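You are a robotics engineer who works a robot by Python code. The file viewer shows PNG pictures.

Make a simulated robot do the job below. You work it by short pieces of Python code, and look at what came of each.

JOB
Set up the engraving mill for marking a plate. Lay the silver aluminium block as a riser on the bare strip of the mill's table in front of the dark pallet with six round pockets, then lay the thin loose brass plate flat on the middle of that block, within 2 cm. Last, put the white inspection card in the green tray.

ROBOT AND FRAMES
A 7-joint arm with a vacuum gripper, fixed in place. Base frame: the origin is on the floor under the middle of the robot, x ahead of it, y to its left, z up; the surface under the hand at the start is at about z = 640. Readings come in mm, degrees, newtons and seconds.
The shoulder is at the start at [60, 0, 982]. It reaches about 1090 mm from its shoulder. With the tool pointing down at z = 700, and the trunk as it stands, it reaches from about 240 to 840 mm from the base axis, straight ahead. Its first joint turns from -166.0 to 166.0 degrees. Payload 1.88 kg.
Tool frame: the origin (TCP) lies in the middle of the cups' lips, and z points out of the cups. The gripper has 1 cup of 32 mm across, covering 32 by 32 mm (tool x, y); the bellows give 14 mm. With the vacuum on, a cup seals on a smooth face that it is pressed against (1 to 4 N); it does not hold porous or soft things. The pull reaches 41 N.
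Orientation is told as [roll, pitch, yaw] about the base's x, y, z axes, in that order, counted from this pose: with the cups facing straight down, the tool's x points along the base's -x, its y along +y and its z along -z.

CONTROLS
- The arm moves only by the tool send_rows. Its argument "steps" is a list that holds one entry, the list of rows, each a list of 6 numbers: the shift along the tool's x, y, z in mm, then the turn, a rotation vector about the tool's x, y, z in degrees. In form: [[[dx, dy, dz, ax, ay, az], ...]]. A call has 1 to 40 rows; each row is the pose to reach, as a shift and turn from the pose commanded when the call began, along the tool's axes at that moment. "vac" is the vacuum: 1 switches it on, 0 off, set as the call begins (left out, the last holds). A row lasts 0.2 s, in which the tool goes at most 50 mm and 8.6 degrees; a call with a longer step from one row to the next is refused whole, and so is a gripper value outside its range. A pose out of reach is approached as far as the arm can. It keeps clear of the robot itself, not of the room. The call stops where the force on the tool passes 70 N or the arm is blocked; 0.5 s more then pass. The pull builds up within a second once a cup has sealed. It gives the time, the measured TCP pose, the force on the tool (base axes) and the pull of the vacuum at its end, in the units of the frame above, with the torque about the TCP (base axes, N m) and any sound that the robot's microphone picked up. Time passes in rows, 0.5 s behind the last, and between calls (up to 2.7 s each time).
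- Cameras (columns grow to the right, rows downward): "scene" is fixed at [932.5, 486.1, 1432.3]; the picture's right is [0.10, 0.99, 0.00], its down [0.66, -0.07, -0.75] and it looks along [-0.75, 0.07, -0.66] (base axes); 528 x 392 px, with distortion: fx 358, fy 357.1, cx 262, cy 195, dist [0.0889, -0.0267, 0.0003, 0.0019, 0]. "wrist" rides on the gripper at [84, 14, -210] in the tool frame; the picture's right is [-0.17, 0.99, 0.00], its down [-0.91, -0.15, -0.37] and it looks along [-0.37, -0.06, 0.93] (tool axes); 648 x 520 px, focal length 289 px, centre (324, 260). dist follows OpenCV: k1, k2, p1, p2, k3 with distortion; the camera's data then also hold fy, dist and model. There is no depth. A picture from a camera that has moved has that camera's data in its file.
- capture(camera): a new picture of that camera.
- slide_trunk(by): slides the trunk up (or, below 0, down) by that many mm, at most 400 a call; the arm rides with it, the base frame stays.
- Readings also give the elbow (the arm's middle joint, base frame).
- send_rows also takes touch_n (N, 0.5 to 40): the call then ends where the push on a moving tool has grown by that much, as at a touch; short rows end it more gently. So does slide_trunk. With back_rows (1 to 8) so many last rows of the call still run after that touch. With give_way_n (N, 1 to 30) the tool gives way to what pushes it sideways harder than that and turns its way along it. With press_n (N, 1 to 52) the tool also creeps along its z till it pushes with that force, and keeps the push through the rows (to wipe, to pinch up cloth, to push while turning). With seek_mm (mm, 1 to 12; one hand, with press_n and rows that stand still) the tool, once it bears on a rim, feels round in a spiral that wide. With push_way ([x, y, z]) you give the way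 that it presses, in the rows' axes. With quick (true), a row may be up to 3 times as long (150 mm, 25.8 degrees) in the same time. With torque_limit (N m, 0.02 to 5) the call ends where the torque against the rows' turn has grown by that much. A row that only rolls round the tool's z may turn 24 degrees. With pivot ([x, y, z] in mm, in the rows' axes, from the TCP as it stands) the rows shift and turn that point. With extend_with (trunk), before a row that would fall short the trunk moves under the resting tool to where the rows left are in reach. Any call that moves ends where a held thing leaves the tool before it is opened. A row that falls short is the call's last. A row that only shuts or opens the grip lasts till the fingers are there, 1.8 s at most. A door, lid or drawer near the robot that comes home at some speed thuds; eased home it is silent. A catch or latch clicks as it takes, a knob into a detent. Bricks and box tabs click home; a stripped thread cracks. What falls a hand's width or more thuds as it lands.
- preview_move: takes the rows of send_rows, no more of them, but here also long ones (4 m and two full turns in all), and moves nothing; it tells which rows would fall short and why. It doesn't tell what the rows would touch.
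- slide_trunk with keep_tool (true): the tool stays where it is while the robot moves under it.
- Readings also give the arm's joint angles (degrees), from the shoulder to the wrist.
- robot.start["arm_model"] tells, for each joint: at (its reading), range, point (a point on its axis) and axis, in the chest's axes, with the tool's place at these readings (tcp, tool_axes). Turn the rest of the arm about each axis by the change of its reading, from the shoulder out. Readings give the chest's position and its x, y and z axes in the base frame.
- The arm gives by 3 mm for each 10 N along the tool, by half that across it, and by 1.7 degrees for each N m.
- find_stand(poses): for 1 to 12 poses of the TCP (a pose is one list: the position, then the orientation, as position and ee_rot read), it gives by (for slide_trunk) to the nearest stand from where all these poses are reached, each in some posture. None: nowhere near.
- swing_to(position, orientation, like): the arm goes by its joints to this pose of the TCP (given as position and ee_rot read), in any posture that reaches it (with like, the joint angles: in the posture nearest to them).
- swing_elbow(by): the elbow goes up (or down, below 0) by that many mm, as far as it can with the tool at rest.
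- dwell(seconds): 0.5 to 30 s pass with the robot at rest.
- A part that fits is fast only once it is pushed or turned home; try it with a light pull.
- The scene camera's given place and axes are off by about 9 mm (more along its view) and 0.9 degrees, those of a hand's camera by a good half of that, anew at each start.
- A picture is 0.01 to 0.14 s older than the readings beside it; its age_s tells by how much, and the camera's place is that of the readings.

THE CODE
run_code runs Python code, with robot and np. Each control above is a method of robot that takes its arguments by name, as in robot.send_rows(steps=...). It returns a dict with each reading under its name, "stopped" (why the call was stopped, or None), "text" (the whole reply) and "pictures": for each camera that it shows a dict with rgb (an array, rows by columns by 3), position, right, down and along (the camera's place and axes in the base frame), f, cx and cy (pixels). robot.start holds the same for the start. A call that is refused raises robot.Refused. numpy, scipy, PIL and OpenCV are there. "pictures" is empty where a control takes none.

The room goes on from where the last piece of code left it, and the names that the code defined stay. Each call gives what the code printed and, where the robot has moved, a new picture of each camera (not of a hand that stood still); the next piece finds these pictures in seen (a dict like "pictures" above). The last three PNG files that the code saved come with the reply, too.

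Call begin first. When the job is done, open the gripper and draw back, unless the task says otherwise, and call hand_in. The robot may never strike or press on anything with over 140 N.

Request:
begin()

```text
The code runs in /workdir/runs/start0.
time_s: 0.0
position: [87.4, 452.0, 1124.8]
ee_rot: [-0.1, 0.0, 0.0]
force: [-0.3, -0.3, -0.6]
moment: [0.02, -0.01, 0.0]
pull: 0.0
joint angles: [-86.5, 4.9, -0.7, 83.2, -37.2, 113.2, 49.3]
elbow: [68.0, 68.5, 1375.3]
trunk travel left (down, up): [-425.0, 165.0]
chest position: [0.1, 0.3, 980.9]
chest axes: [[1.0, 0.0, 0.0004], [0.0, 1.0, -0.001], [-0.0004, 0.001, 1.0]]
at 0 s; pictures: scene, wrist
```

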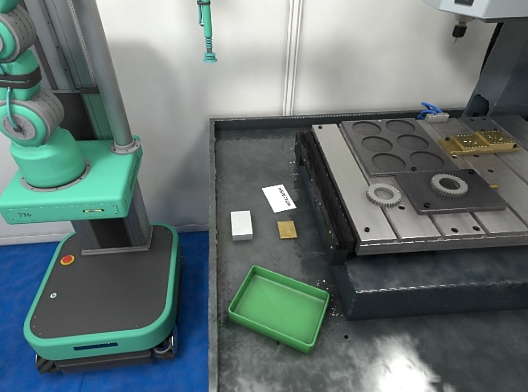

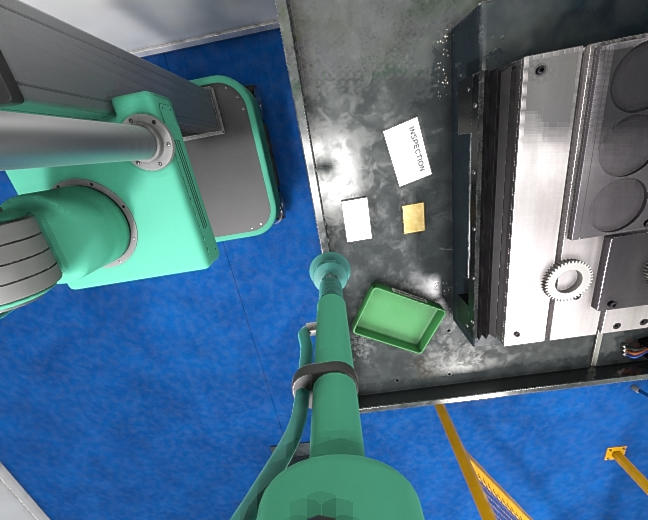

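```python
from PIL import Image
import cv2
s=robot.start
for k,v in s.items():
    if k!='pictures': print(k, v)
for c,p in s['pictures'].items():
    print(c,{k:v for k,v in p.items() if k!='rgb'})
def big(p,name,box=None,sc=3):
    im=Image.fromarray(p['rgb'] if isinstance(p,dict) else p)
    if box: im=im.crop(box)
    im=im.resize((int(im.width*sc),int(im.height*sc)),Image.BICUBIC); im.save(name)
big(s['pictures']['scene'],'a.png',sc=3)
big(s['pictures']['wrist'],'b.png',(300,0,648,420),sc=3)
```

```text
stopped None
text time_s: 0.0
position: [87.4, 452.0, 1124.8]
ee_rot: [-0.1, 0.0, 0.0]
force: [-0.3, -0.3, -0.6]
moment: [0.02, -0.01, 0.0]
pull: 0.0
joint angles: [-86.5, 4.9, -0.7, 83.2, -37.2, 113.2, 49.3]
elbow: [68.0, 68.5, 1375.3]
trunk travel left (down, up): [-425.0, 165.0]
chest position: [0.1, 0.3, 980.9]
chest axes: [[1.0, 0.0, 0.0004], [0.0, 1.0, -0.001], [-0.0004, 0.001, 1.0]]
time_s 0.0
position [87.4, 452.0, 1124.8]
ee_rot [-0.1, 0.0, 0.0]
force [-0.3, -0.3, -0.6]
moment [0.02, -0.01, 0.0]
pull 0.0
joint angles [-86.5, 4.9, -0.7, 83.2, -37.2, 113.2, 49.3]
elbow [68.0, 68.5, 1375.3]
trunk travel left (down, up) [-425.0, 165.0]
chest position [0.1, 0.3, 980.9]
chest axes [[1.0, 0.0, 0.0004], [0.0, 1.0, -0.001], [-0.0004, 0.001, 1.0]]
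arm_model {'at': [-86.47, 4.93, -0.75, 83.2, -37.2, 113.24, 49.27], 'range': [[-164.0, 164.0], [-84.0, 118.0], [-26.0, 95.0], [2.0, 147.0], [-164.0, 164.0], [-164.0, 164.0], [-172.0, 172.0]], 'point': [[60.3, -0.8, -172.5], [60.4, -1.0, 0.6], [61.5, 15.8, 198.1], [64.9, 69.4, 393.0], [72.3, 189.6, 438.2], [88.3, 448.9, 450.4], [88.3, 449.0, 380.4]], 'axis': [[-0.0004, 0.001, -1.0], [-0.9981, 0.0615, 0.0004], [-0.9981, 0.0615, 0.0004], [-0.9981, 0.0615, 0.0004], [0.0615, 0.997, 0.0467], [-0.6564, 0.5655, -0.4993], [-0.0004, 0.0011, -1.0]], 'slides': [False, False, False, False, False, False, False], 'tcp': [88.2, 449.2, 144.4], 'tool_axes': [[-1.0, 0.0, 0.0004], [0.0, 1.0, 0.0011], [-0.0004, 0.0011, -1.0]]}
scene {'position': array([ 932.5,  486.1, 1432.3]), 'right': array([0.0995, 0.995 , 0.    ]), 'down': array([ 0.6552, -0.0655, -0.7526]), 'along': array([-0.7489,  0.0749, -0.6585]), 'f': 358.0, 'cx': 262.0, 'cy': 195.0, 'fy': 357.1, 'dist': array([ 0.0889, -0.0267,  0.0003,  0.0019,  0.    ]), 'model': 'radial', 'age_s': 0.098}
wrist {'position': array([   3.9,  466.6, 1335.5]), 'right': array([ 0.1656,  0.9862, -0.0019]), 'down': array([ 0.9143, -0.1528,  0.375 ]), 'along': array([ 0.3694, -0.0638, -0.927 ]), 'f': 289.3, 'cx': 324.0, 'cy': 260.0, 'age_s': 0.039}
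at 0 s; pictures: a.png, b.png
```

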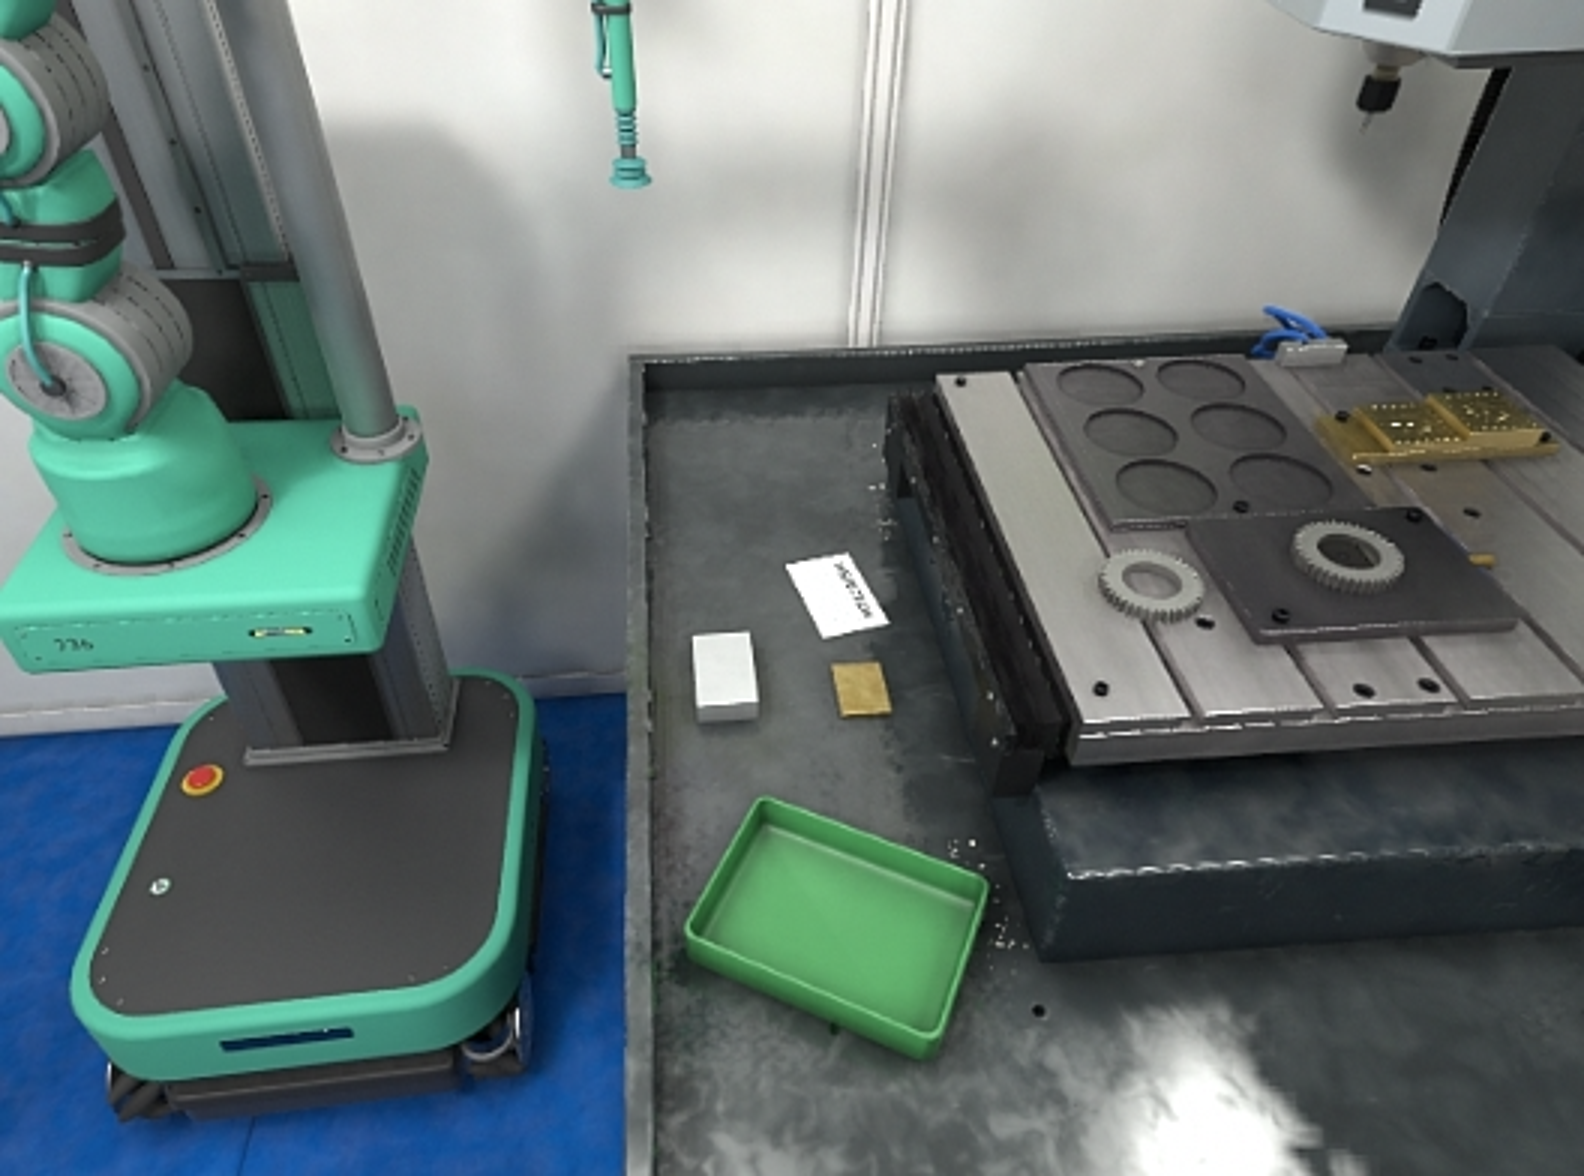

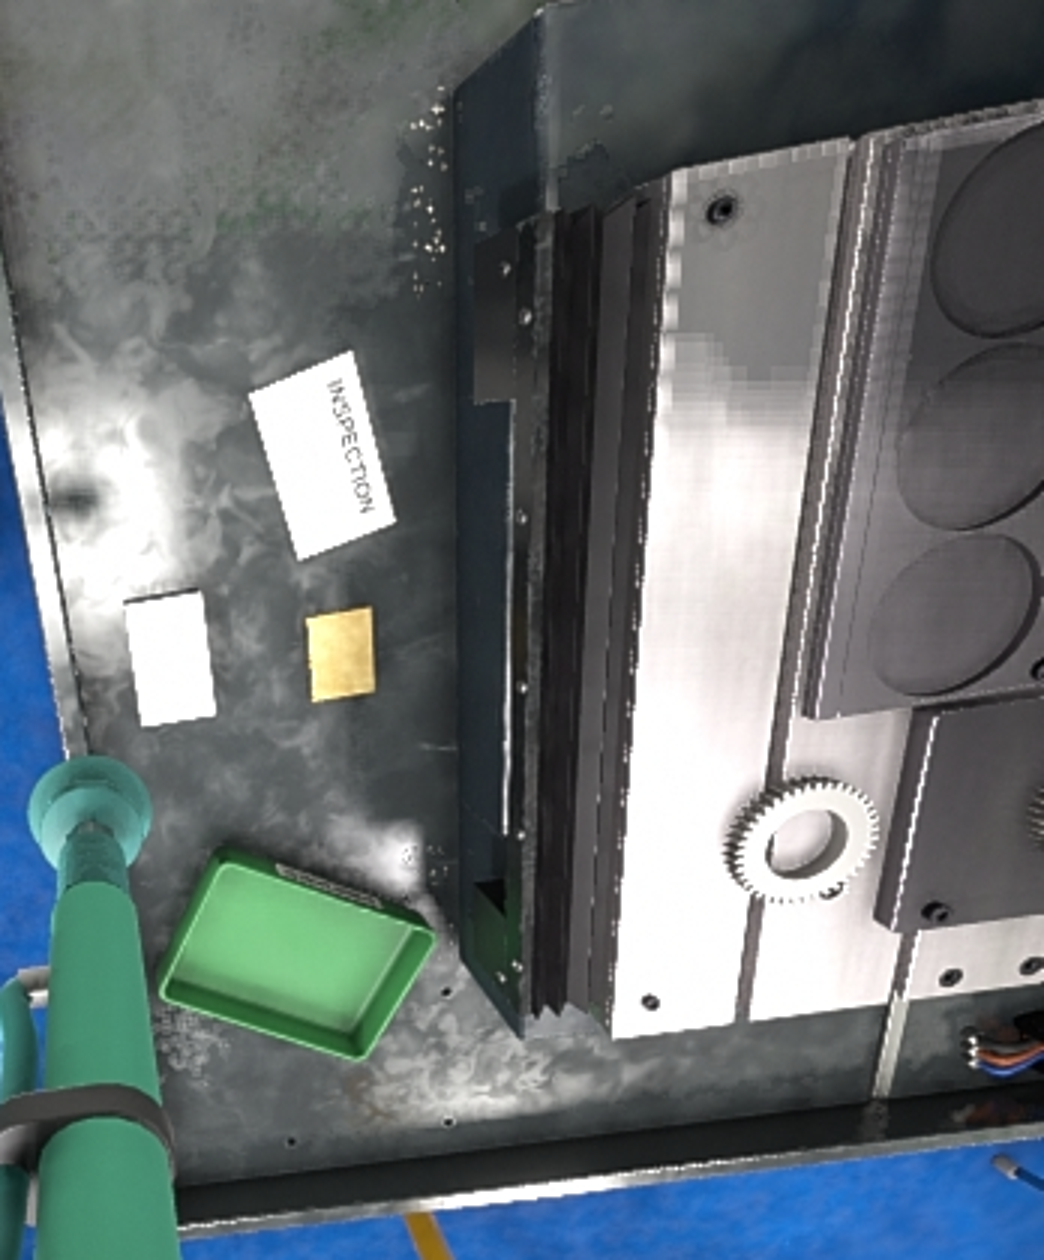

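```python
from scipy.spatial.transform import Rotation as Rot
def ray(p,u,v):
    K=np.array([[p['f'],0,p['cx']],[0,p.get('fy',p['f']),p['cy']],[0,0,1.]])
    d=p.get('dist',None)
    if d is None: d=np.zeros(5)
    x,y=cv2.undistortPoints(np.array([[[u,v]]],float),K,np.array(d,float))[0,0]
    r=np.array(p['right'])*x+np.array(p['down'])*y+np.array(p['along'])
    return np.array(p['position'],float), r/np.linalg.norm(r)
def onz(p,u,v,z):
    o,r=ray(p,u,v); return o+r*(z-o[2])/r[2]
def tri(*obs):
    A=np.zeros((3,3));b=np.zeros(3)
    rs=[ray(*o) for o in obs]
    for o,r in rs:
        M=np.eye(3)-np.outer(r,r);A+=M;b+=M@o
    X=np.linalg.solve(A,b)
    return X,[round(float(np.linalg.norm(np.cross(X-o,r))),1) for o,r in rs]
def proj(p,X):
    X=np.atleast_2d(X)-np.array(p['position'])
    c=np.stack([X@p['right'],X@p['down'],X@p['along']],1)
    K=np.array([[p['f'],0,p['cx']],[0,p.get('fy',p['f']),p['cy']],[0,0,1.]])
    d=p.get('dist',None)
    if d is None: d=np.zeros(5)
    return cv2.projectPoints(c,np.zeros(3),np.zeros(3),K,np.array(d,float))[0][:,0]
np.set_printoptions(precision=1,suppress=True)
S0=s['pictures']['scene'];W0=s['pictures']['wrist']
def sw(a,b): 
    return tri((S0,a[0]/3-.33,a[1]/3-.33),(W0,300+b[0]/3-.33,b[1]/3-.33))
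for n,a,b in [('blk',(693,635),(124,604)),('blk',(750,632),(202,594)),('blk',(758,701),(216,715)),('blk',(698,707),(141,727)),
 ('br',(832,663),(306,617)),('br',(880,661),(372,607)),('br',(892,712),(375,692)),('br',(841,716),(313,702)),
 ('card',(786,565),(249,395)),('card',(848,553),(352,351)),('card',(888,623),(396,520)),('card',(824,639),(300,561)),
 ('tray',(762,798),(221,850)),('tray',(990,880),(436,933)),('tray',(935,1040),(362,1060)),('tray',(686,932),(159,996)),
 ('hole1',(961,381),(721,209)),('hole2',(1101,688),(651,1001)),('gear',(1150,578),(803,838)),('tabcorner',(1078,722),(612,1037)),('tabcorner',(937,376),(668,175)),
 ('pal',(1110,522),(812,715)),('pal',(1025,366),(893,140))]:
    print(n,*sw(a,b))
```

```text
blk [131.9 476.4 670.3] [7.0, 7.0]
blk [133.9 535.3 671.6] [7.5, 7.5]
blk [231.  535.7 672.3] [7.4, 7.4]
blk [231.9 476.8 670.3] [5.9, 5.9]
br [168.5 615.8 654.1] [7.5, 7.5]
br [169.2 666.1 653.7] [8.6, 8.6]
br [239.  666.1 653.3] [8.5, 8.5]
br [239.5 616.1 652.8] [8.4, 8.4]
card [  2.1 586.3 648.1] [8.5, 8.5]
card [-14.1 660.2 647.6] [9.2, 9.2]
card [107.3 686.6 648.3] [10.1, 10.1]
card [125.8 614.3 647.6] [8.7, 8.7]
tray [349.3 528.4 676.5] [5.9, 5.9]
tray [453.7 702.4 686.7] [6.1, 6.1]
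tray [578.1 632.1 689.5] [6.8, 6.8]
tray [478.8 458.7 688.7] [4.8, 4.8]
hole1 [-39.8 773.6 853.2] [8.6, 8.6]
hole2 [409.6 775.7 857.4] [7.5, 7.5]
gear [298.6 850.8 863.4] [8.0, 8.0]
tabcorner [437.3 752.1 854.5] [9.2, 9.2]
tabcorner [-58.5 751.7 848.9] [7.6, 7.6]
pal [220.5 845.  861.8] [8.8, 8.8]
pal [-53.7 843.6 859. ] [8.2, 8.2]
at 0 s; pictures: none, as the robot has not moved
```

```python
for nm,uv in [('tip',(1367,128)),('headcorner',(1320,32)),('headleft',(1272,0)),('headbot',(1445,55))]:
    o,r=ray(S0,uv[0]/3,uv[1]/3)
    print(nm,[ (o+r*(x-o[0])/r[0]).round() for x in (400,300,200,100,0,-100)])
R0=np.diag([-1.,1,-1])
def Rof(rpy): return Rot.from_euler('xyz',rpy,degrees=True).as_matrix()@R0
print(robot.find_stand(poses=[[180,505,655,0,0,0],[200,640,640,0,0,0],[85,793,860,0,0,0],[85,793,950,0,0,0],[55,637,635,0,0,0],[465,580,650,0,0,0]]))
```

```text
tip [array([ 400.,  828., 1240.]), array([ 300.,  892., 1204.]), array([ 200.,  956., 1168.]), array([ 100., 1021., 1132.]), array([  -0., 1085., 1096.]), array([-100., 1149., 1060.])]
headcorner [array([ 400.,  788., 1285.]), array([ 300.,  845., 1257.]), array([ 200.,  902., 1230.]), array([ 100.,  959., 1202.]), array([   0., 1016., 1174.]), array([-100., 1072., 1147.])]
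headleft [array([ 400.,  761., 1299.]), array([ 300.,  813., 1275.]), array([ 200.,  864., 1250.]), array([ 100.,  916., 1225.]), array([   0.,  968., 1200.]), array([-100., 1019., 1175.])]
headbot [array([ 400.,  853., 1272.]), array([ 300.,  922., 1242.]), array([ 200.,  991., 1212.]), array([ 100., 1060., 1181.]), array([   0., 1129., 1151.]), array([-100., 1197., 1121.])]
{'stopped': None, 'text': 'by: None', 'by': None, 'pictures': {}}
at 0 s; pictures: scene, wrist
```

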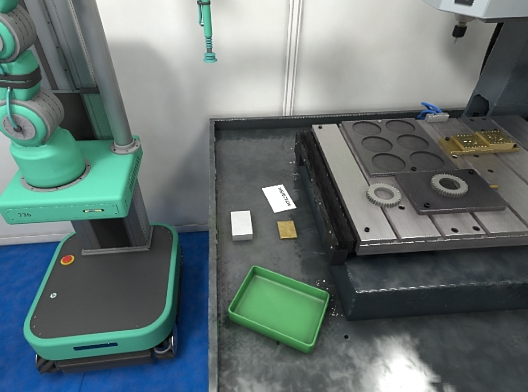

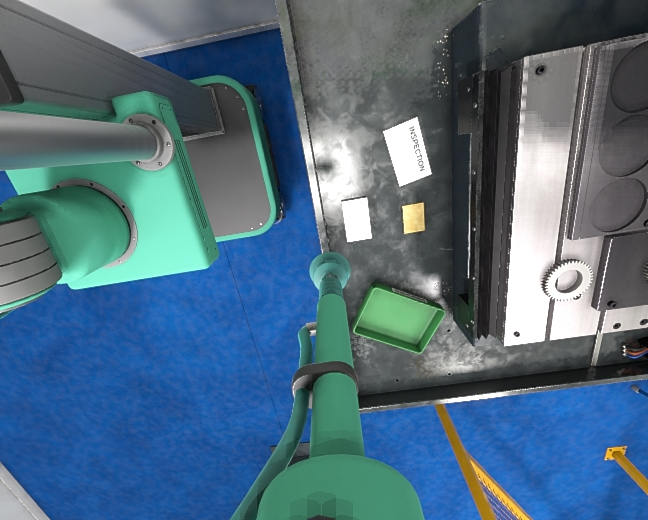

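```python
def cur():
    return robot.dwell(seconds=0.5)
def rows_to(p0,Ra,p1,Rb,step=40,astep=6,n=None):
    d=Ra.T@(np.array(p1,float)-p0); rv=Rot.from_matrix(Ra.T@Rb).as_rotvec(degrees=True)
    if n is None: n=max(1,int(np.ceil(max(np.linalg.norm(d)/step,np.linalg.norm(rv)/astep))))
    return [[float(x) for x in np.r_[d,rv]*(i+1)/n] for i in range(n)]
P0=np.array(s['position']);Ra=Rof(s['ee_rot'])
for P in [[180,505,655],[200,640,640],[85,793,860],[85,793,950],[55,637,635],[465,580,650],[465,580,750]]:
    print(P,robot.find_stand(poses=[P+[0,0,0]])['text'])
    print('   ',robot.preview_move(steps=[rows_to(P0,Ra,P,R0,n=1)])['text'])
```

```text
[180, 505, 655] by: 0.0
    every row is in reach
[200, 640, 640] by: 0.0
    every row is in reach
[85, 793, 860] by: None
    would fall short: row 1 (row 1: the arm is stretched; short by 45.0 mm and 0.0 degrees; no clear posture reaches the last pose from here; it does with the tool turned by [21.0, 21.0, 0.0] degrees about the base axes; with extend_with the robot looks for a place from which the rows are in reach)
[85, 793, 950] by: None
    would fall short: row 1 (row 1: the arm is stretched; short by 78.0 mm and 0.0 degrees; no clear posture reaches the last pose from here; it does with the tool turned by [30.0, 0.0, 0.0] degrees about the base axes; with extend_with the robot looks for a place from which the rows are in reach)
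[55, 637, 635] by: 0.0
    every row is in reach
[465, 580, 650] by: 0.0
    every row is in reach
[465, 580, 750] by: 0.0
    every row is in reach
at 0 s; pictures: scene, wrist
```

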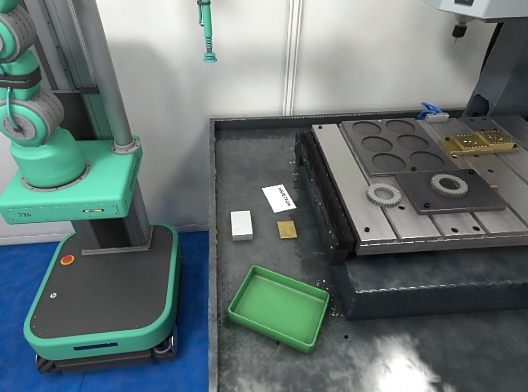

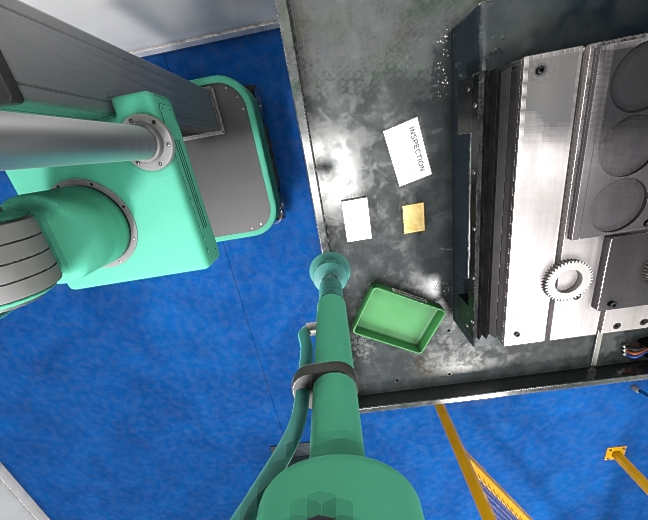

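```python
last=s
def show(r):
    print({k:r.get(k) for k in ('stopped','time_s','position','ee_rot','force','moment','pull','joint angles','trunk travel left (down, up)')}, r.get('sound',''))
def go(p,rpy=(0,0,0),step=35,astep=6,quiet=False,**kw):
    global last
    rows=rows_to(np.array(last['position']),Rof(last['ee_rot']),p,Rof(rpy),step,astep)
    assert len(rows)<=40
    last=robot.send_rows(steps=[rows],**kw)
    if not quiet: show(last)
    return last
views=[]
def snap(name=None):
    global last
    r=robot.capture(camera='wrist')
    p=dict(r['pictures']['wrist']); 
    p['tcp']=np.array(r.get('position',last['position'])); p['rpy']=np.array(r.get('ee_rot',last['ee_rot']))
    views.append(p)
    if name: big(p,name,sc=2)
    return p
p=snap(); print(p['tcp'],p['rpy'],p['position'])
go([120,600,1000]); snap('a.png')
go([250,560,950],(0,0,0)); snap('b.png')
go([150,600,980],(0,0,50)); snap('c.png')
print(last['text'])
```

```text
[  87.4  452.  1124.8] [-0.1  0.   0. ] [   3.9  466.6 1335.5]
{'stopped': None, 'time_s': 2.5, 'position': [118.6, 598.8, 1002.1], 'ee_rot': [-0.1, 0.0, 0.0], 'force': [-0.6, -0.7, 0.7], 'moment': [0.03, 0.02, 0.02], 'pull': 0.1, 'joint angles': [-84.3, 25.6, 2.9, 68.3, -30.9, 100.2, 53.5], 'trunk travel left (down, up)': [-425.0, 165.0]} 
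{'stopped': None, 'time_s': 3.9, 'position': [252.6, 557.7, 945.9], 'ee_rot': [-0.2, 0.2, -0.1], 'force': [0.3, -0.3, 0.2], 'moment': [-0.01, 0.02, -0.03], 'pull': 0.0, 'joint angles': [-70.9, 22.8, 7.5, 75.0, -26.1, 89.1, 44.6], 'trunk travel left (down, up)': [-425.0, 165.0]} 
{'stopped': None, 'time_s': 6.2, 'position': [147.3, 601.6, 982.6], 'ee_rot': [0.0, -0.5, 50.1], 'force': [0.6, -0.3, -0.1], 'moment': [0.0, 0.01, -0.01], 'pull': 0.1, 'joint angles': [-81.8, 26.2, 3.5, 69.4, -29.5, 96.4, 2.5], 'trunk travel left (down, up)': [-425.0, 165.0]} 
time_s: 6.2
position: [147.3, 601.6, 982.6]
ee_rot: [0.0, -0.5, 50.1]
force: [0.6, -0.3, -0.1]
moment: [0.0, 0.01, -0.01]
pull: 0.1
joint angles: [-81.8, 26.2, 3.5, 69.4, -29.5, 96.4, 2.5]
elbow: [91.3, 216.7, 1312.2]
joints allow a turn about the tool's z of: [170.0, -170.0]
trunk travel left (down, up): [-425.0, 165.0]
chest position: [0.2, 0.8, 980.9]
chest axes: [[1.0, 0.0, 0.0003], [0.0, 1.0, -0.0015], [-0.0003, 0.0015, 1.0]]
at 6 s; pictures: scene, wrist, a.png, b.png, c.png
```

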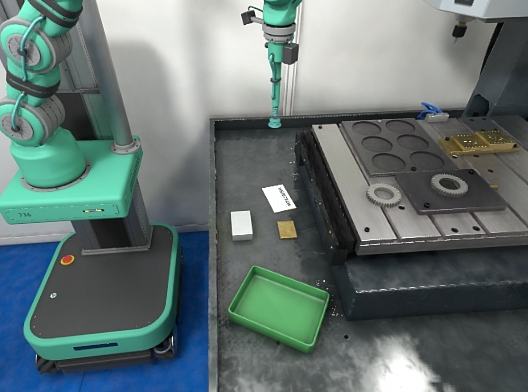

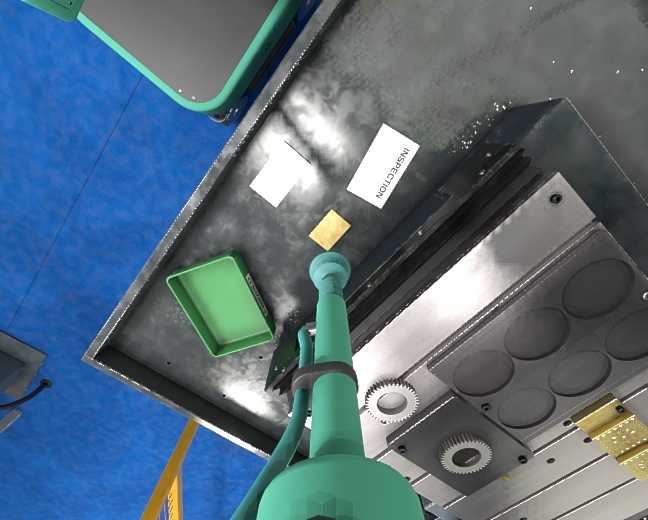

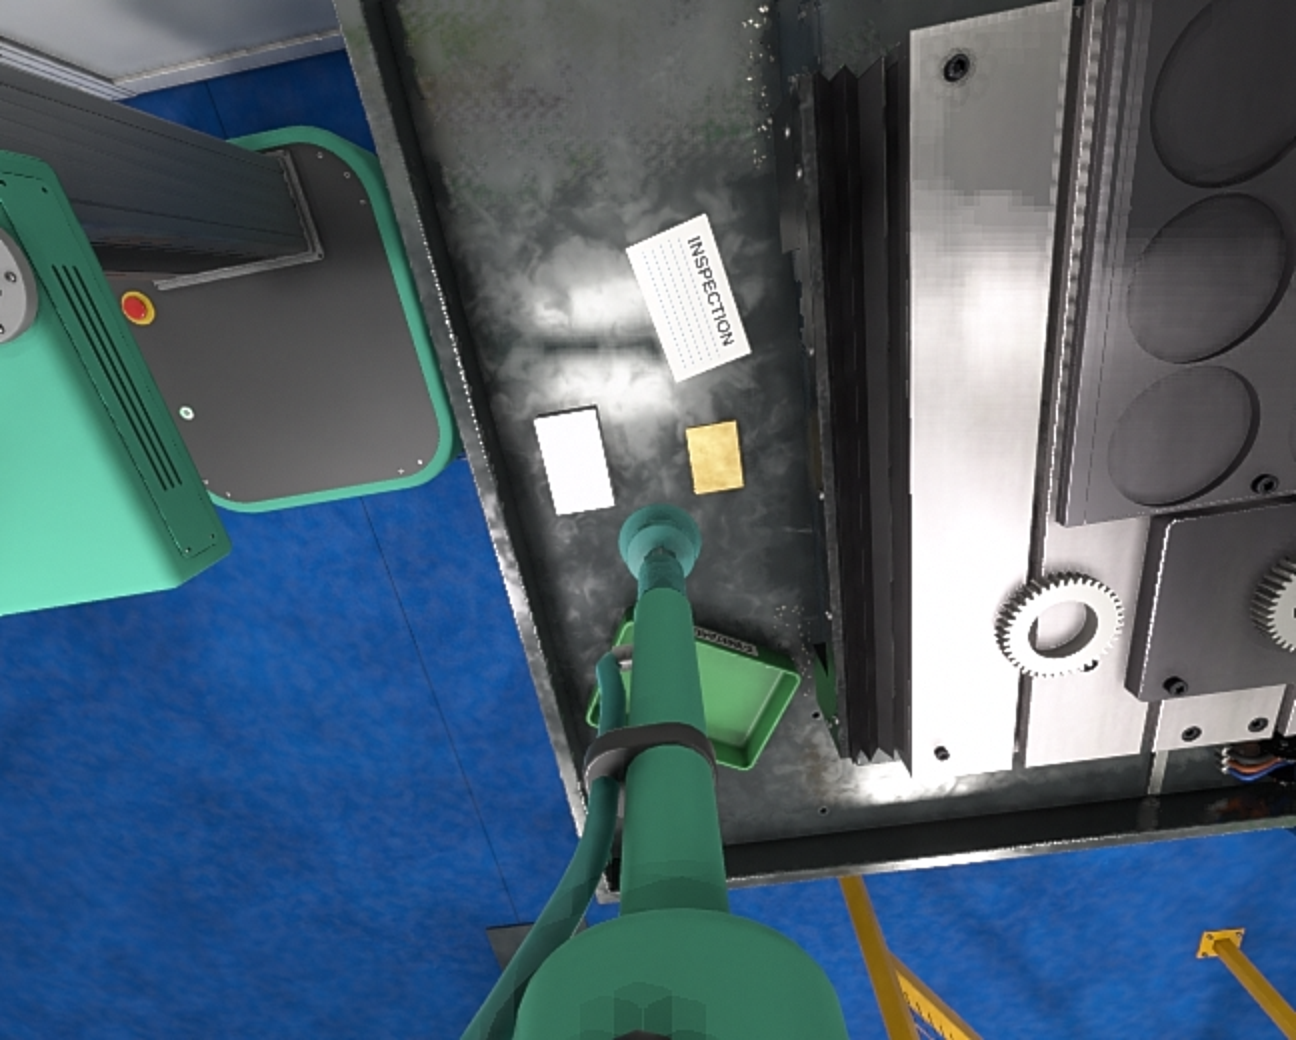

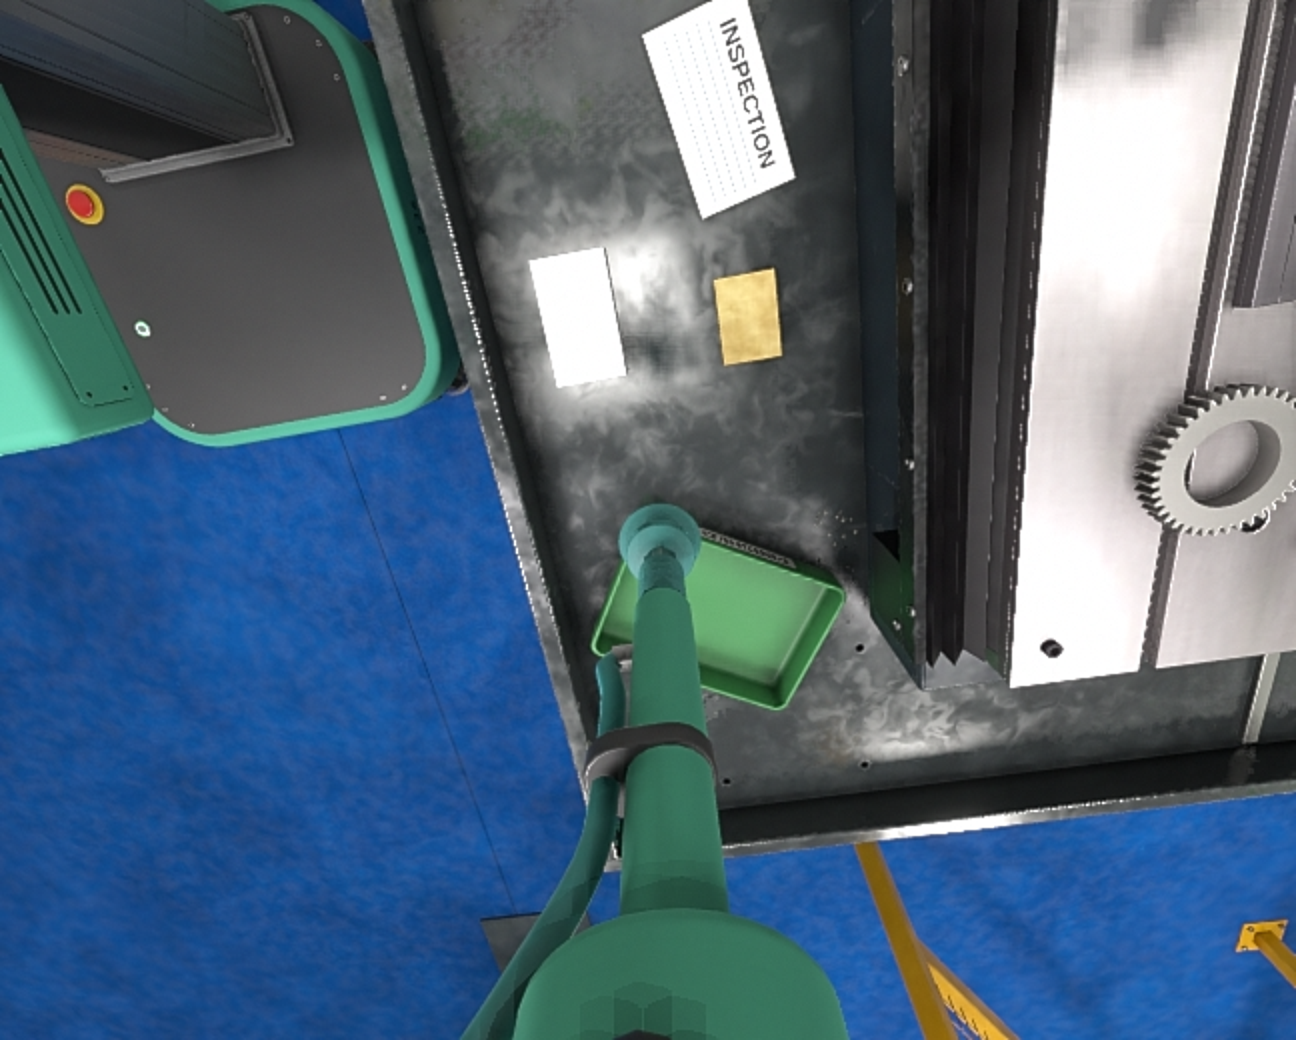

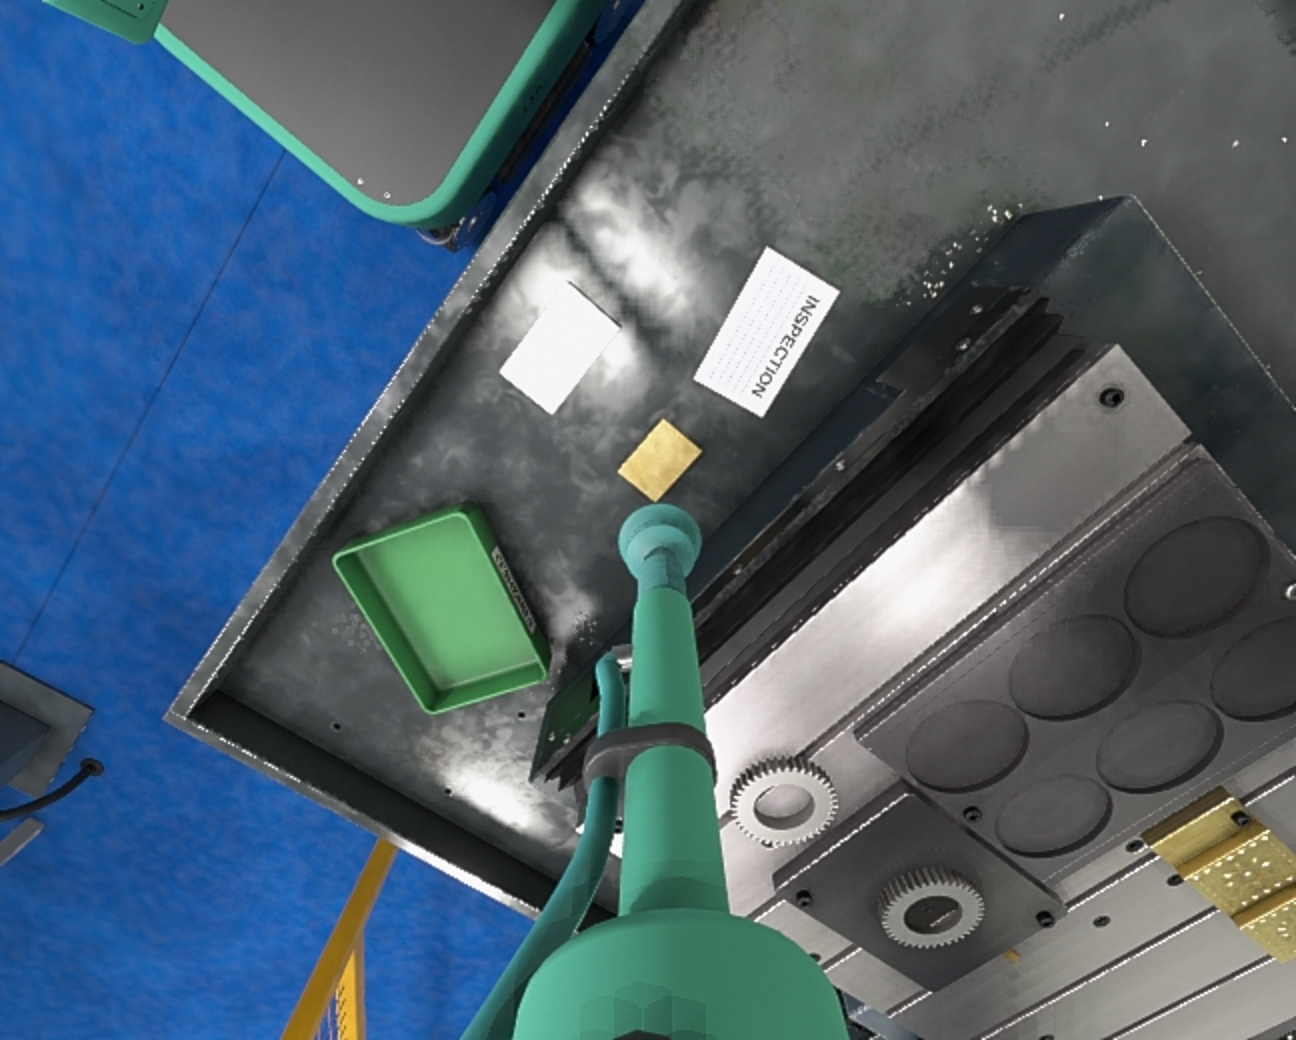

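```python
go([100,560,1000],(0,0,95)); snap('a.png')
go([100,600,1050],(25,0,95)); snap('b.png')
go([200,600,900],(0,0,-40)); snap('c.png')
for v in views: print(v['tcp'],v['rpy'],v['position'],v['age_s'])
```

```text
{'stopped': None, 'time_s': 8.2, 'position': [102.4, 560.2, 1000.3], 'ee_rot': [0.0, 0.3, 94.9], 'force': [0.0, -0.3, -0.1], 'moment': [-0.02, 0.01, 0.01], 'pull': 0.1, 'joint angles': [-85.6, 18.9, 3.9, 77.5, -28.9, 95.7, -38.3], 'trunk travel left (down, up)': [-425.0, 165.0]} 
{'stopped': None, 'time_s': 9.6, 'position': [98.7, 600.5, 1050.9], 'ee_rot': [25.1, 0.0, 95.1], 'force': [0.3, 0.0, -0.5], 'moment': [0.03, -0.03, -0.01], 'pull': 0.0, 'joint angles': [-74.5, 34.1, -2.3, 58.7, -18.0, 121.2, -60.6], 'trunk travel left (down, up)': [-425.0, 165.0]} 
{'stopped': None, 'time_s': 14.6, 'position': [199.5, 599.8, 899.8], 'ee_rot': [-0.2, 0.2, -39.9], 'force': [0.0, 1.0, 0.3], 'moment': [-0.01, 0.03, 0.01], 'pull': 0.2, 'joint angles': [-76.7, 26.6, 10.7, 71.6, -24.1, 84.3, 92.2], 'trunk travel left (down, up)': [-425.0, 165.0]} 
[  87.4  452.  1124.8] [-0.1  0.   0. ] [   3.9  466.6 1335.5] 0.039
[ 118.6  598.8 1002.1] [-0.1  0.   0. ] [  35.4  612.8 1213. ] 0.027
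[252.6 557.7 945.9] [-0.2  0.2 -0.1] [ 168.1  573.5 1156.6] 0.039
[147.3 601.6 982.6] [ 0.  -0.5 50.1] [  81.5  546.5 1191.4] 0.044
[ 102.4  560.2 1000.3] [ 0.   0.3 94.9] [  96.3  477.6 1212.1] 0.047
[  98.7  600.5 1050.9] [25.1  0.  95.1] [ 183.3  524.1 1247.8] 0.05
[199.5 599.8 899.8] [ -0.2   0.2 -39.9] [ 146.3  667.3 1109.6] 0.026
at 15 s; pictures: scene, wrist, a.png, b.png, c.png
```

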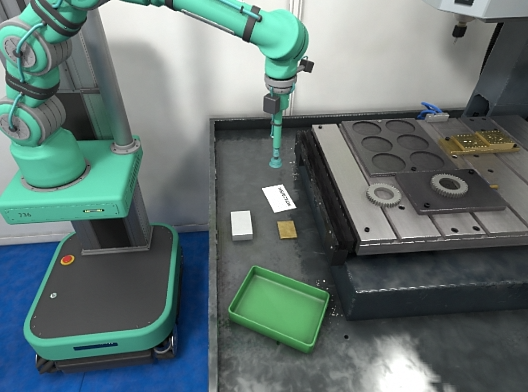

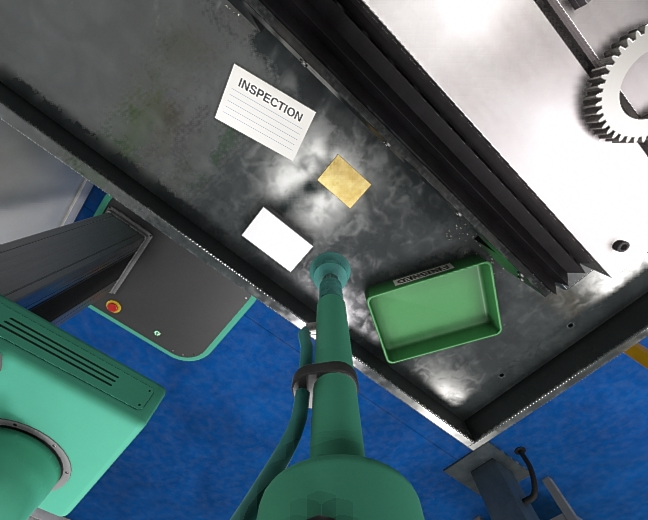

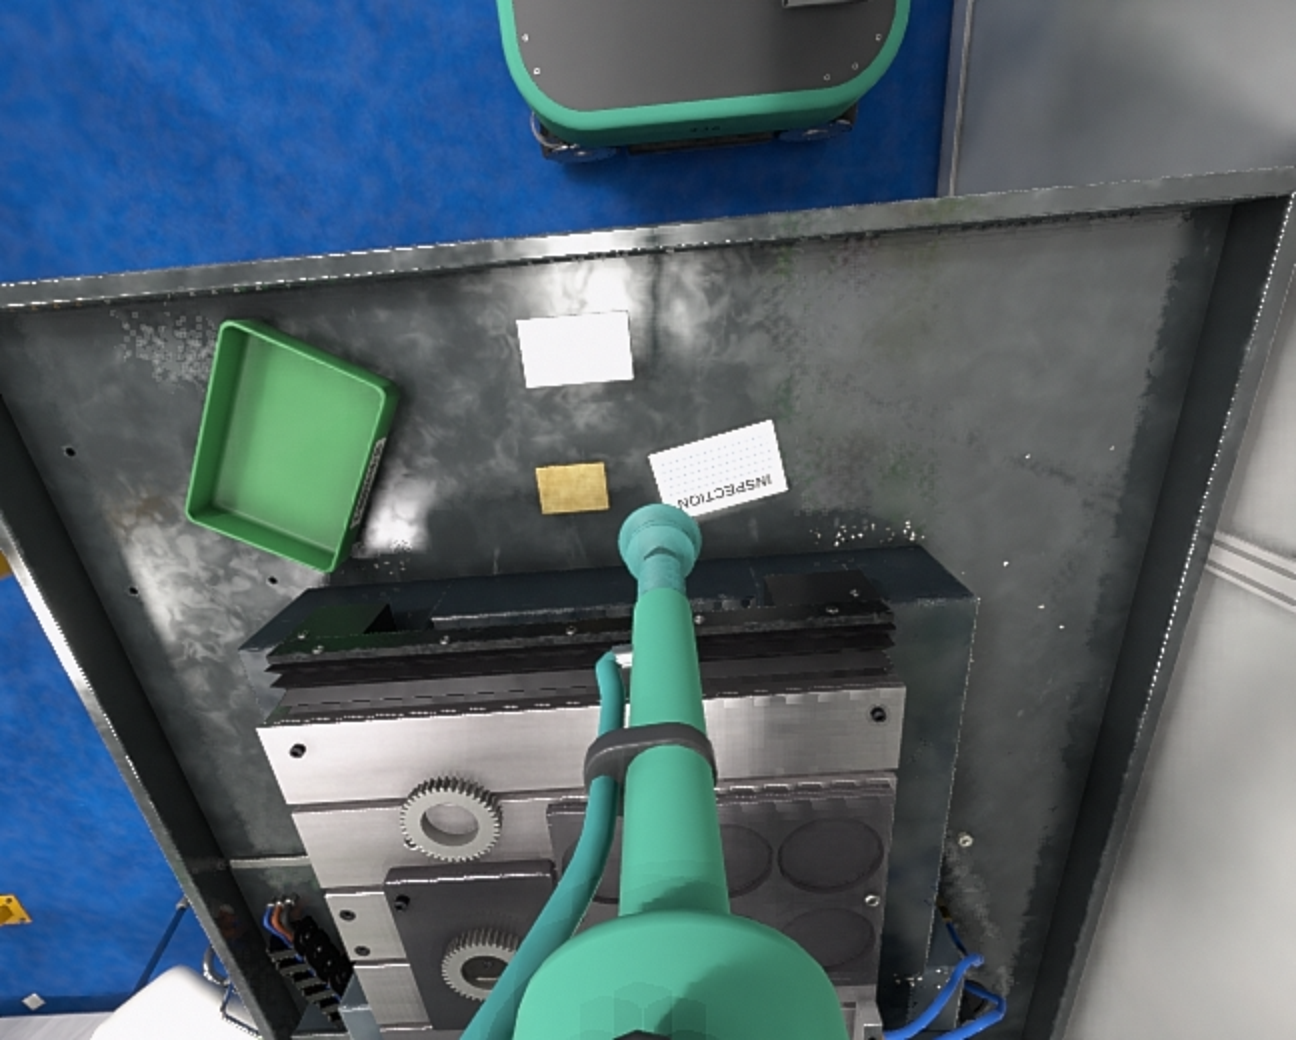

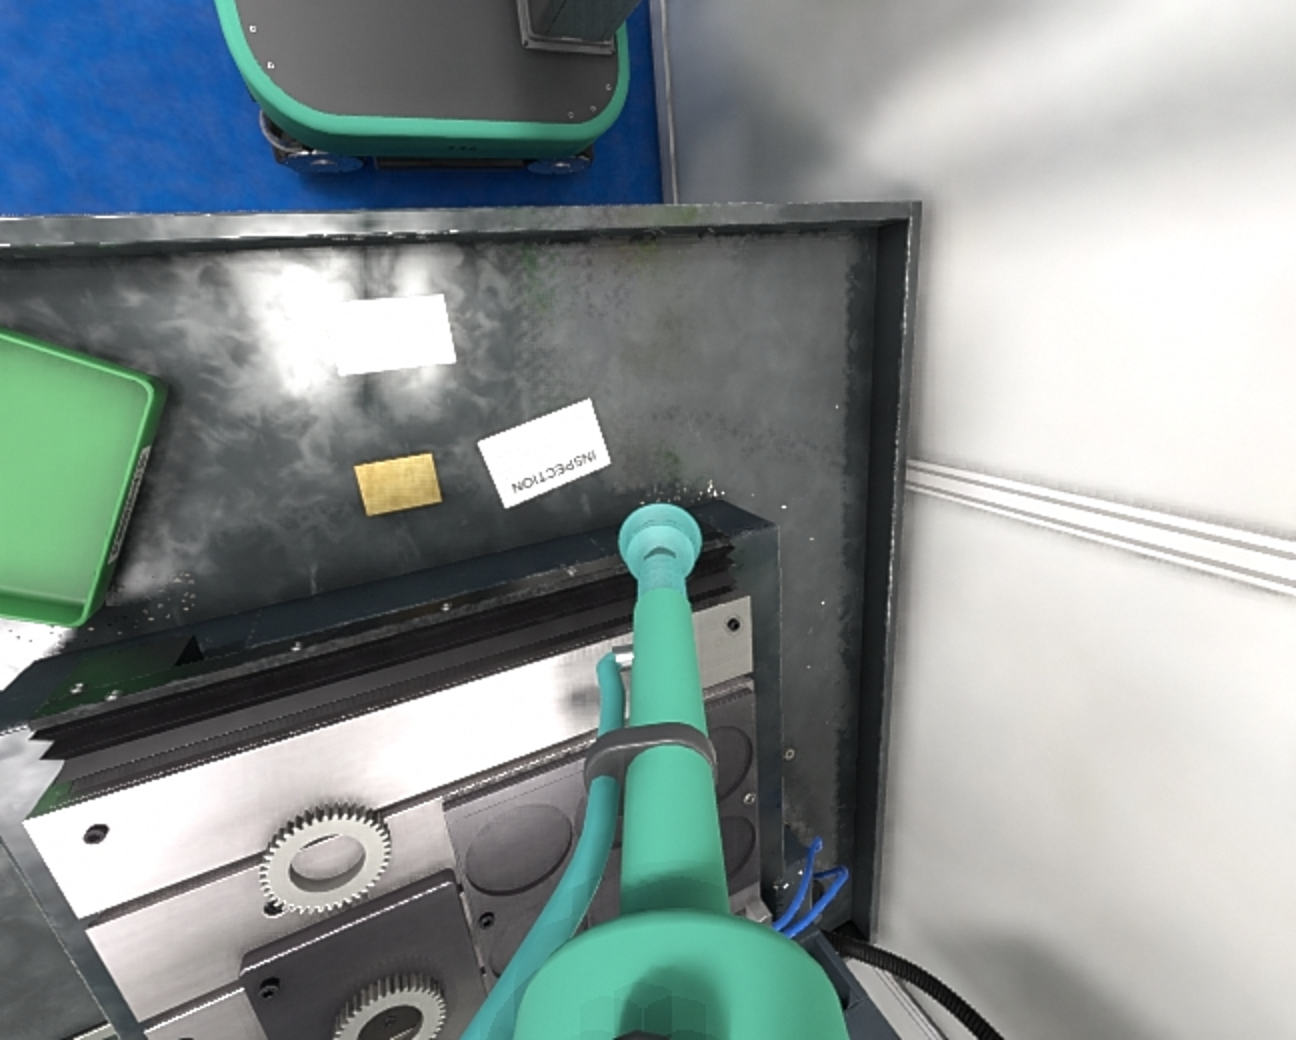

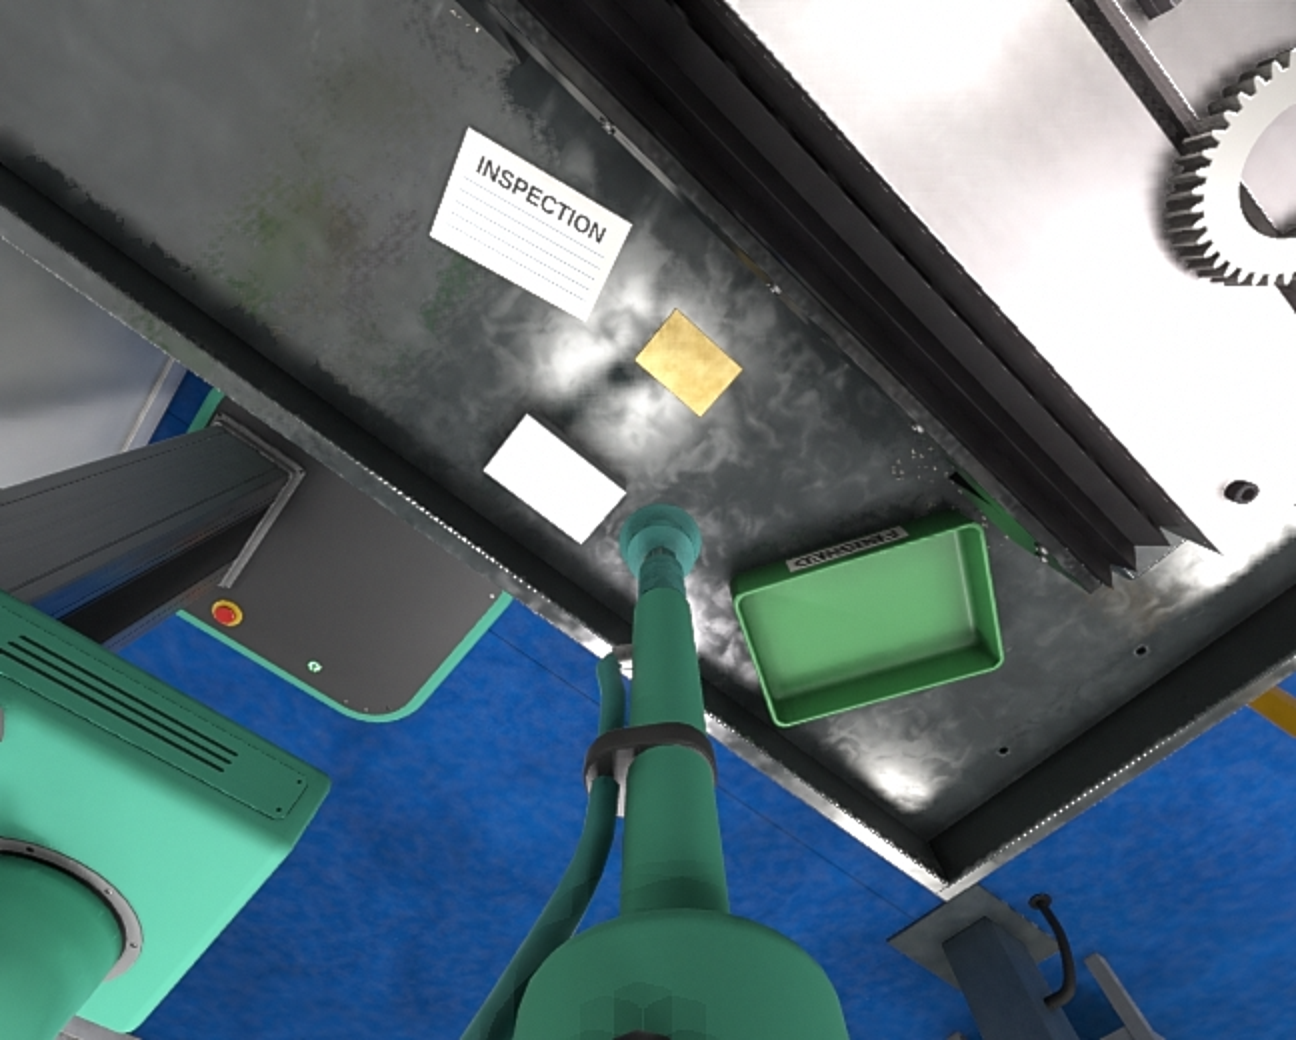

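```python
from scipy.optimize import least_squares
O={}
O[0]={k:((300+u/3)*2,v/3*2) for k,(u,v) in dict(bA=(124,604),bB=(202,594),bC=(216,715),bD=(141,727),rA=(306,617),rB=(372,607),rC=(375,692),rD=(313,702),cA=(249,395),cB=(352,351),cC=(396,520),cD=(300,561),h1=(721,209),h2=(651,1001),tp=(612,1037),tm=(668,175)).items()}
O[1]=dict(bA=(534,420),bB=(596,409),bC=(614,505),bD=(557,515),rA=(686,428),rB=(736,421),rC=(744,488),rD=(695,494),cA=(626,248),cB=(706,213),cC=(751,352),cD=(677,382),h1=(957,67),h2=(941,753),tm=(911,31),tp=(912,777))
O[2]=dict(bA=(529,262),bB=(604,248),bC=(626,375),bD=(557,387),rA=(714,278),rB=(775,268),rC=(782,355),rD=(725,365),cA=(642,35),cC=(795,177),cD=(703,219),h2=(1051,648),tp=(1010,687))
O[3]=dict(bA=(569,283),bB=(619,326),bC=(553,414),bD=(499,372),rA=(664,419),rB=(702,453),rC=(656,502),rD=(617,471),cA=(768,247),cB=(840,291),cC=(763,417),cD=(693,379),h1=(1112,398),tm=(1116,344))
O[4]=dict(bA=(627,312),bB=(633,378),bC=(527,387),bD=(517,320),rA=(604,462),rB=(609,509),rC=(543,514),rD=(536,467),cA=(772,420),cB=(788,490),cD=(648,456),h1=(878,714),h2=(297,750),tm=(905,686),tp=(258,728))
O[5]=dict(bA=(444,294),bB=(456,362),bC=(339,375),rA=(431,453),rB=(442,501),rC=(367,516),rD=(354,465),cA=(591,398),cB=(611,463),cC=(506,508),cD=(477,441),h1=(733,624),h2=(95,833),tm=(750,597),tp=(24,821))
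O[6]=dict(bA=(483,470),bB=(527,414),bC=(627,492),bD=(583,544),rA=(635,359),rB=(676,308),rC=(742,370),rD=(701,416),cA=(429,234),cB=(469,127),cC=(632,225),cD=(587,322),h2=(1241,491),tp=(1221,553))
def corr(p,c):
    M=np.stack([p['right'],p['down'],p['along']],1)
    q=dict(p); q['position']=np.array(p['position'])+M@c[:3]
    M2=M@Rot.from_rotvec(c[3:6],degrees=True).as_matrix()
    q['right'],q['down'],q['along']=M2.T
    return q
def BA(O):
    names=sorted({k for o in O.values() for k in o})
    X0=np.array([tri(*[(views[i],o[k][0]/2,o[k][1]/2) for i,o in O.items() if k in o])[0] for k in names])
    def res(x):
        c=x[:6];X=x[6:].reshape(-1,3);out=[]
        for i,o in O.items():
            q=corr(views[i],c); ks=list(o)
            out.append((proj(q,X[[names.index(k) for k in ks]])-np.array([o[k] for k in ks])/2).ravel())
        out.append(c[:3]/5*.4);out.append(c[3:]/.6*.4)
        return np.concatenate(out)
    f=least_squares(res,np.r_[np.zeros(6),X0.ravel()],loss='soft_l1',f_scale=.7)
    return f.x[:6],dict(zip(names,f.x[6:].reshape(-1,3))),f
CW,PT,f=BA(O)
print(np.round(CW,2).tolist(),np.sqrt(np.mean(f.fun**2)),np.abs(f.fun).max())
for k,v in PT.items(): print(k,v)
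```

```text
[-4.62, -2.89, -9.38, 0.66, -0.14, 0.19] 0.4495364920563139 1.8641315202948476
bA [121.  481.8 669.1]
bB [121.2 540.7 666.7]
bC [220.8 540.9 665.6]
bD [220.8 481.  667. ]
cA [-12.4 595.1 646.8]
cB [-28.3 670.3 644.9]
cC [ 96.3 696.5 646.5]
cD [113.2 622.1 645. ]
h1 [-51.8 785.  856.3]
h2 [405.5 782.5 857.4]
rA [158.9 624.9 645.8]
rB [158.8 674.3 651.8]
rC [228.3 673.7 652.6]
rD [229.2 624.7 645.8]
tm [-70.9 761.6 855.1]
tp [433.4 761.4 853.3]
at 15 s; pictures: none, as the robot has not moved
```

```python
for roll in (0,2,4,6,10):
    print(roll,[(y,robot.find_stand(poses=[[70,y,875,roll,0,0]])['by']) for y in (760,770,780,785,790,795,800,810,820)])
V=[corr(v,CW) for v in views]
# top-down rectified picture of the table
def ortho(p,z,x0,x1,y0,y1,sc=2):
    xs=np.arange(x0,x1,1/sc);ys=np.arange(y0,y1,1/sc)
    X,Y=np.meshgrid(xs,ys,indexing='ij')
    P=np.stack([X.ravel(),Y.ravel(),np.full(X.size,z)],1)-p['position']
    c=np.stack([P@p['right'],P@p['down'],P@p['along']],1)
    u=(c[:,0]/c[:,2]*p['f']+p['cx']-.5).reshape(X.shape).astype(np.float32);v=(c[:,1]/c[:,2]*p.get('fy',p['f'])+p['cy']-.5).reshape(X.shape).astype(np.float32)
    im=cv2.remap(np.ascontiguousarray(p['rgb']),u,v,cv2.INTER_CUBIC)
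    for y in range(int(np.ceil(y0/20)*20),int(y1),20):
        cv2.line(im,(int((y-y0)*sc),0),(int((y-y0)*sc),12),(255,0,0),1); cv2.putText(im,str(y),(int((y-y0)*sc)-12,24),0,.38,(255,0,0),1)
    for x in range(int(np.ceil(x0/20)*20),int(x1),20):
        cv2.line(im,(0,int((x-x0)*sc)),(12,int((x-x0)*sc)),(255,0,0),1); cv2.putText(im,str(x),(14,int((x-x0)*sc)+4),0,.38,(255,0,0),1)
    return im
Image.fromarray(np.hstack([ortho(V[i],855,-100,460,700,940) for i in (1,3,4)])).save('a.png')
```

```text
0 [(760, None), (770, None), (780, None), (785, None), (790, None), (795, None), (800, None), (810, None), (820, None)]
2 [(760, None), (770, None), (780, None), (785, None), (790, None), (795, None), (800, None), (810, None), (820, None)]
4 [(760, 100.0), (770, None), (780, None), (785, None), (790, None), (795, None), (800, None), (810, None), (820, None)]
6 [(760, 100.0), (770, 100.0), (780, None), (785, None), (790, None), (795, None), (800, None), (810, None), (820, None)]
10 [(760, 100.0), (770, 100.0), (780, 100.0), (785, 100.0), (790, 100.0), (795, None), (800, None), (810, None), (820, None)]
at 15 s; pictures: scene, wrist, a.png
```

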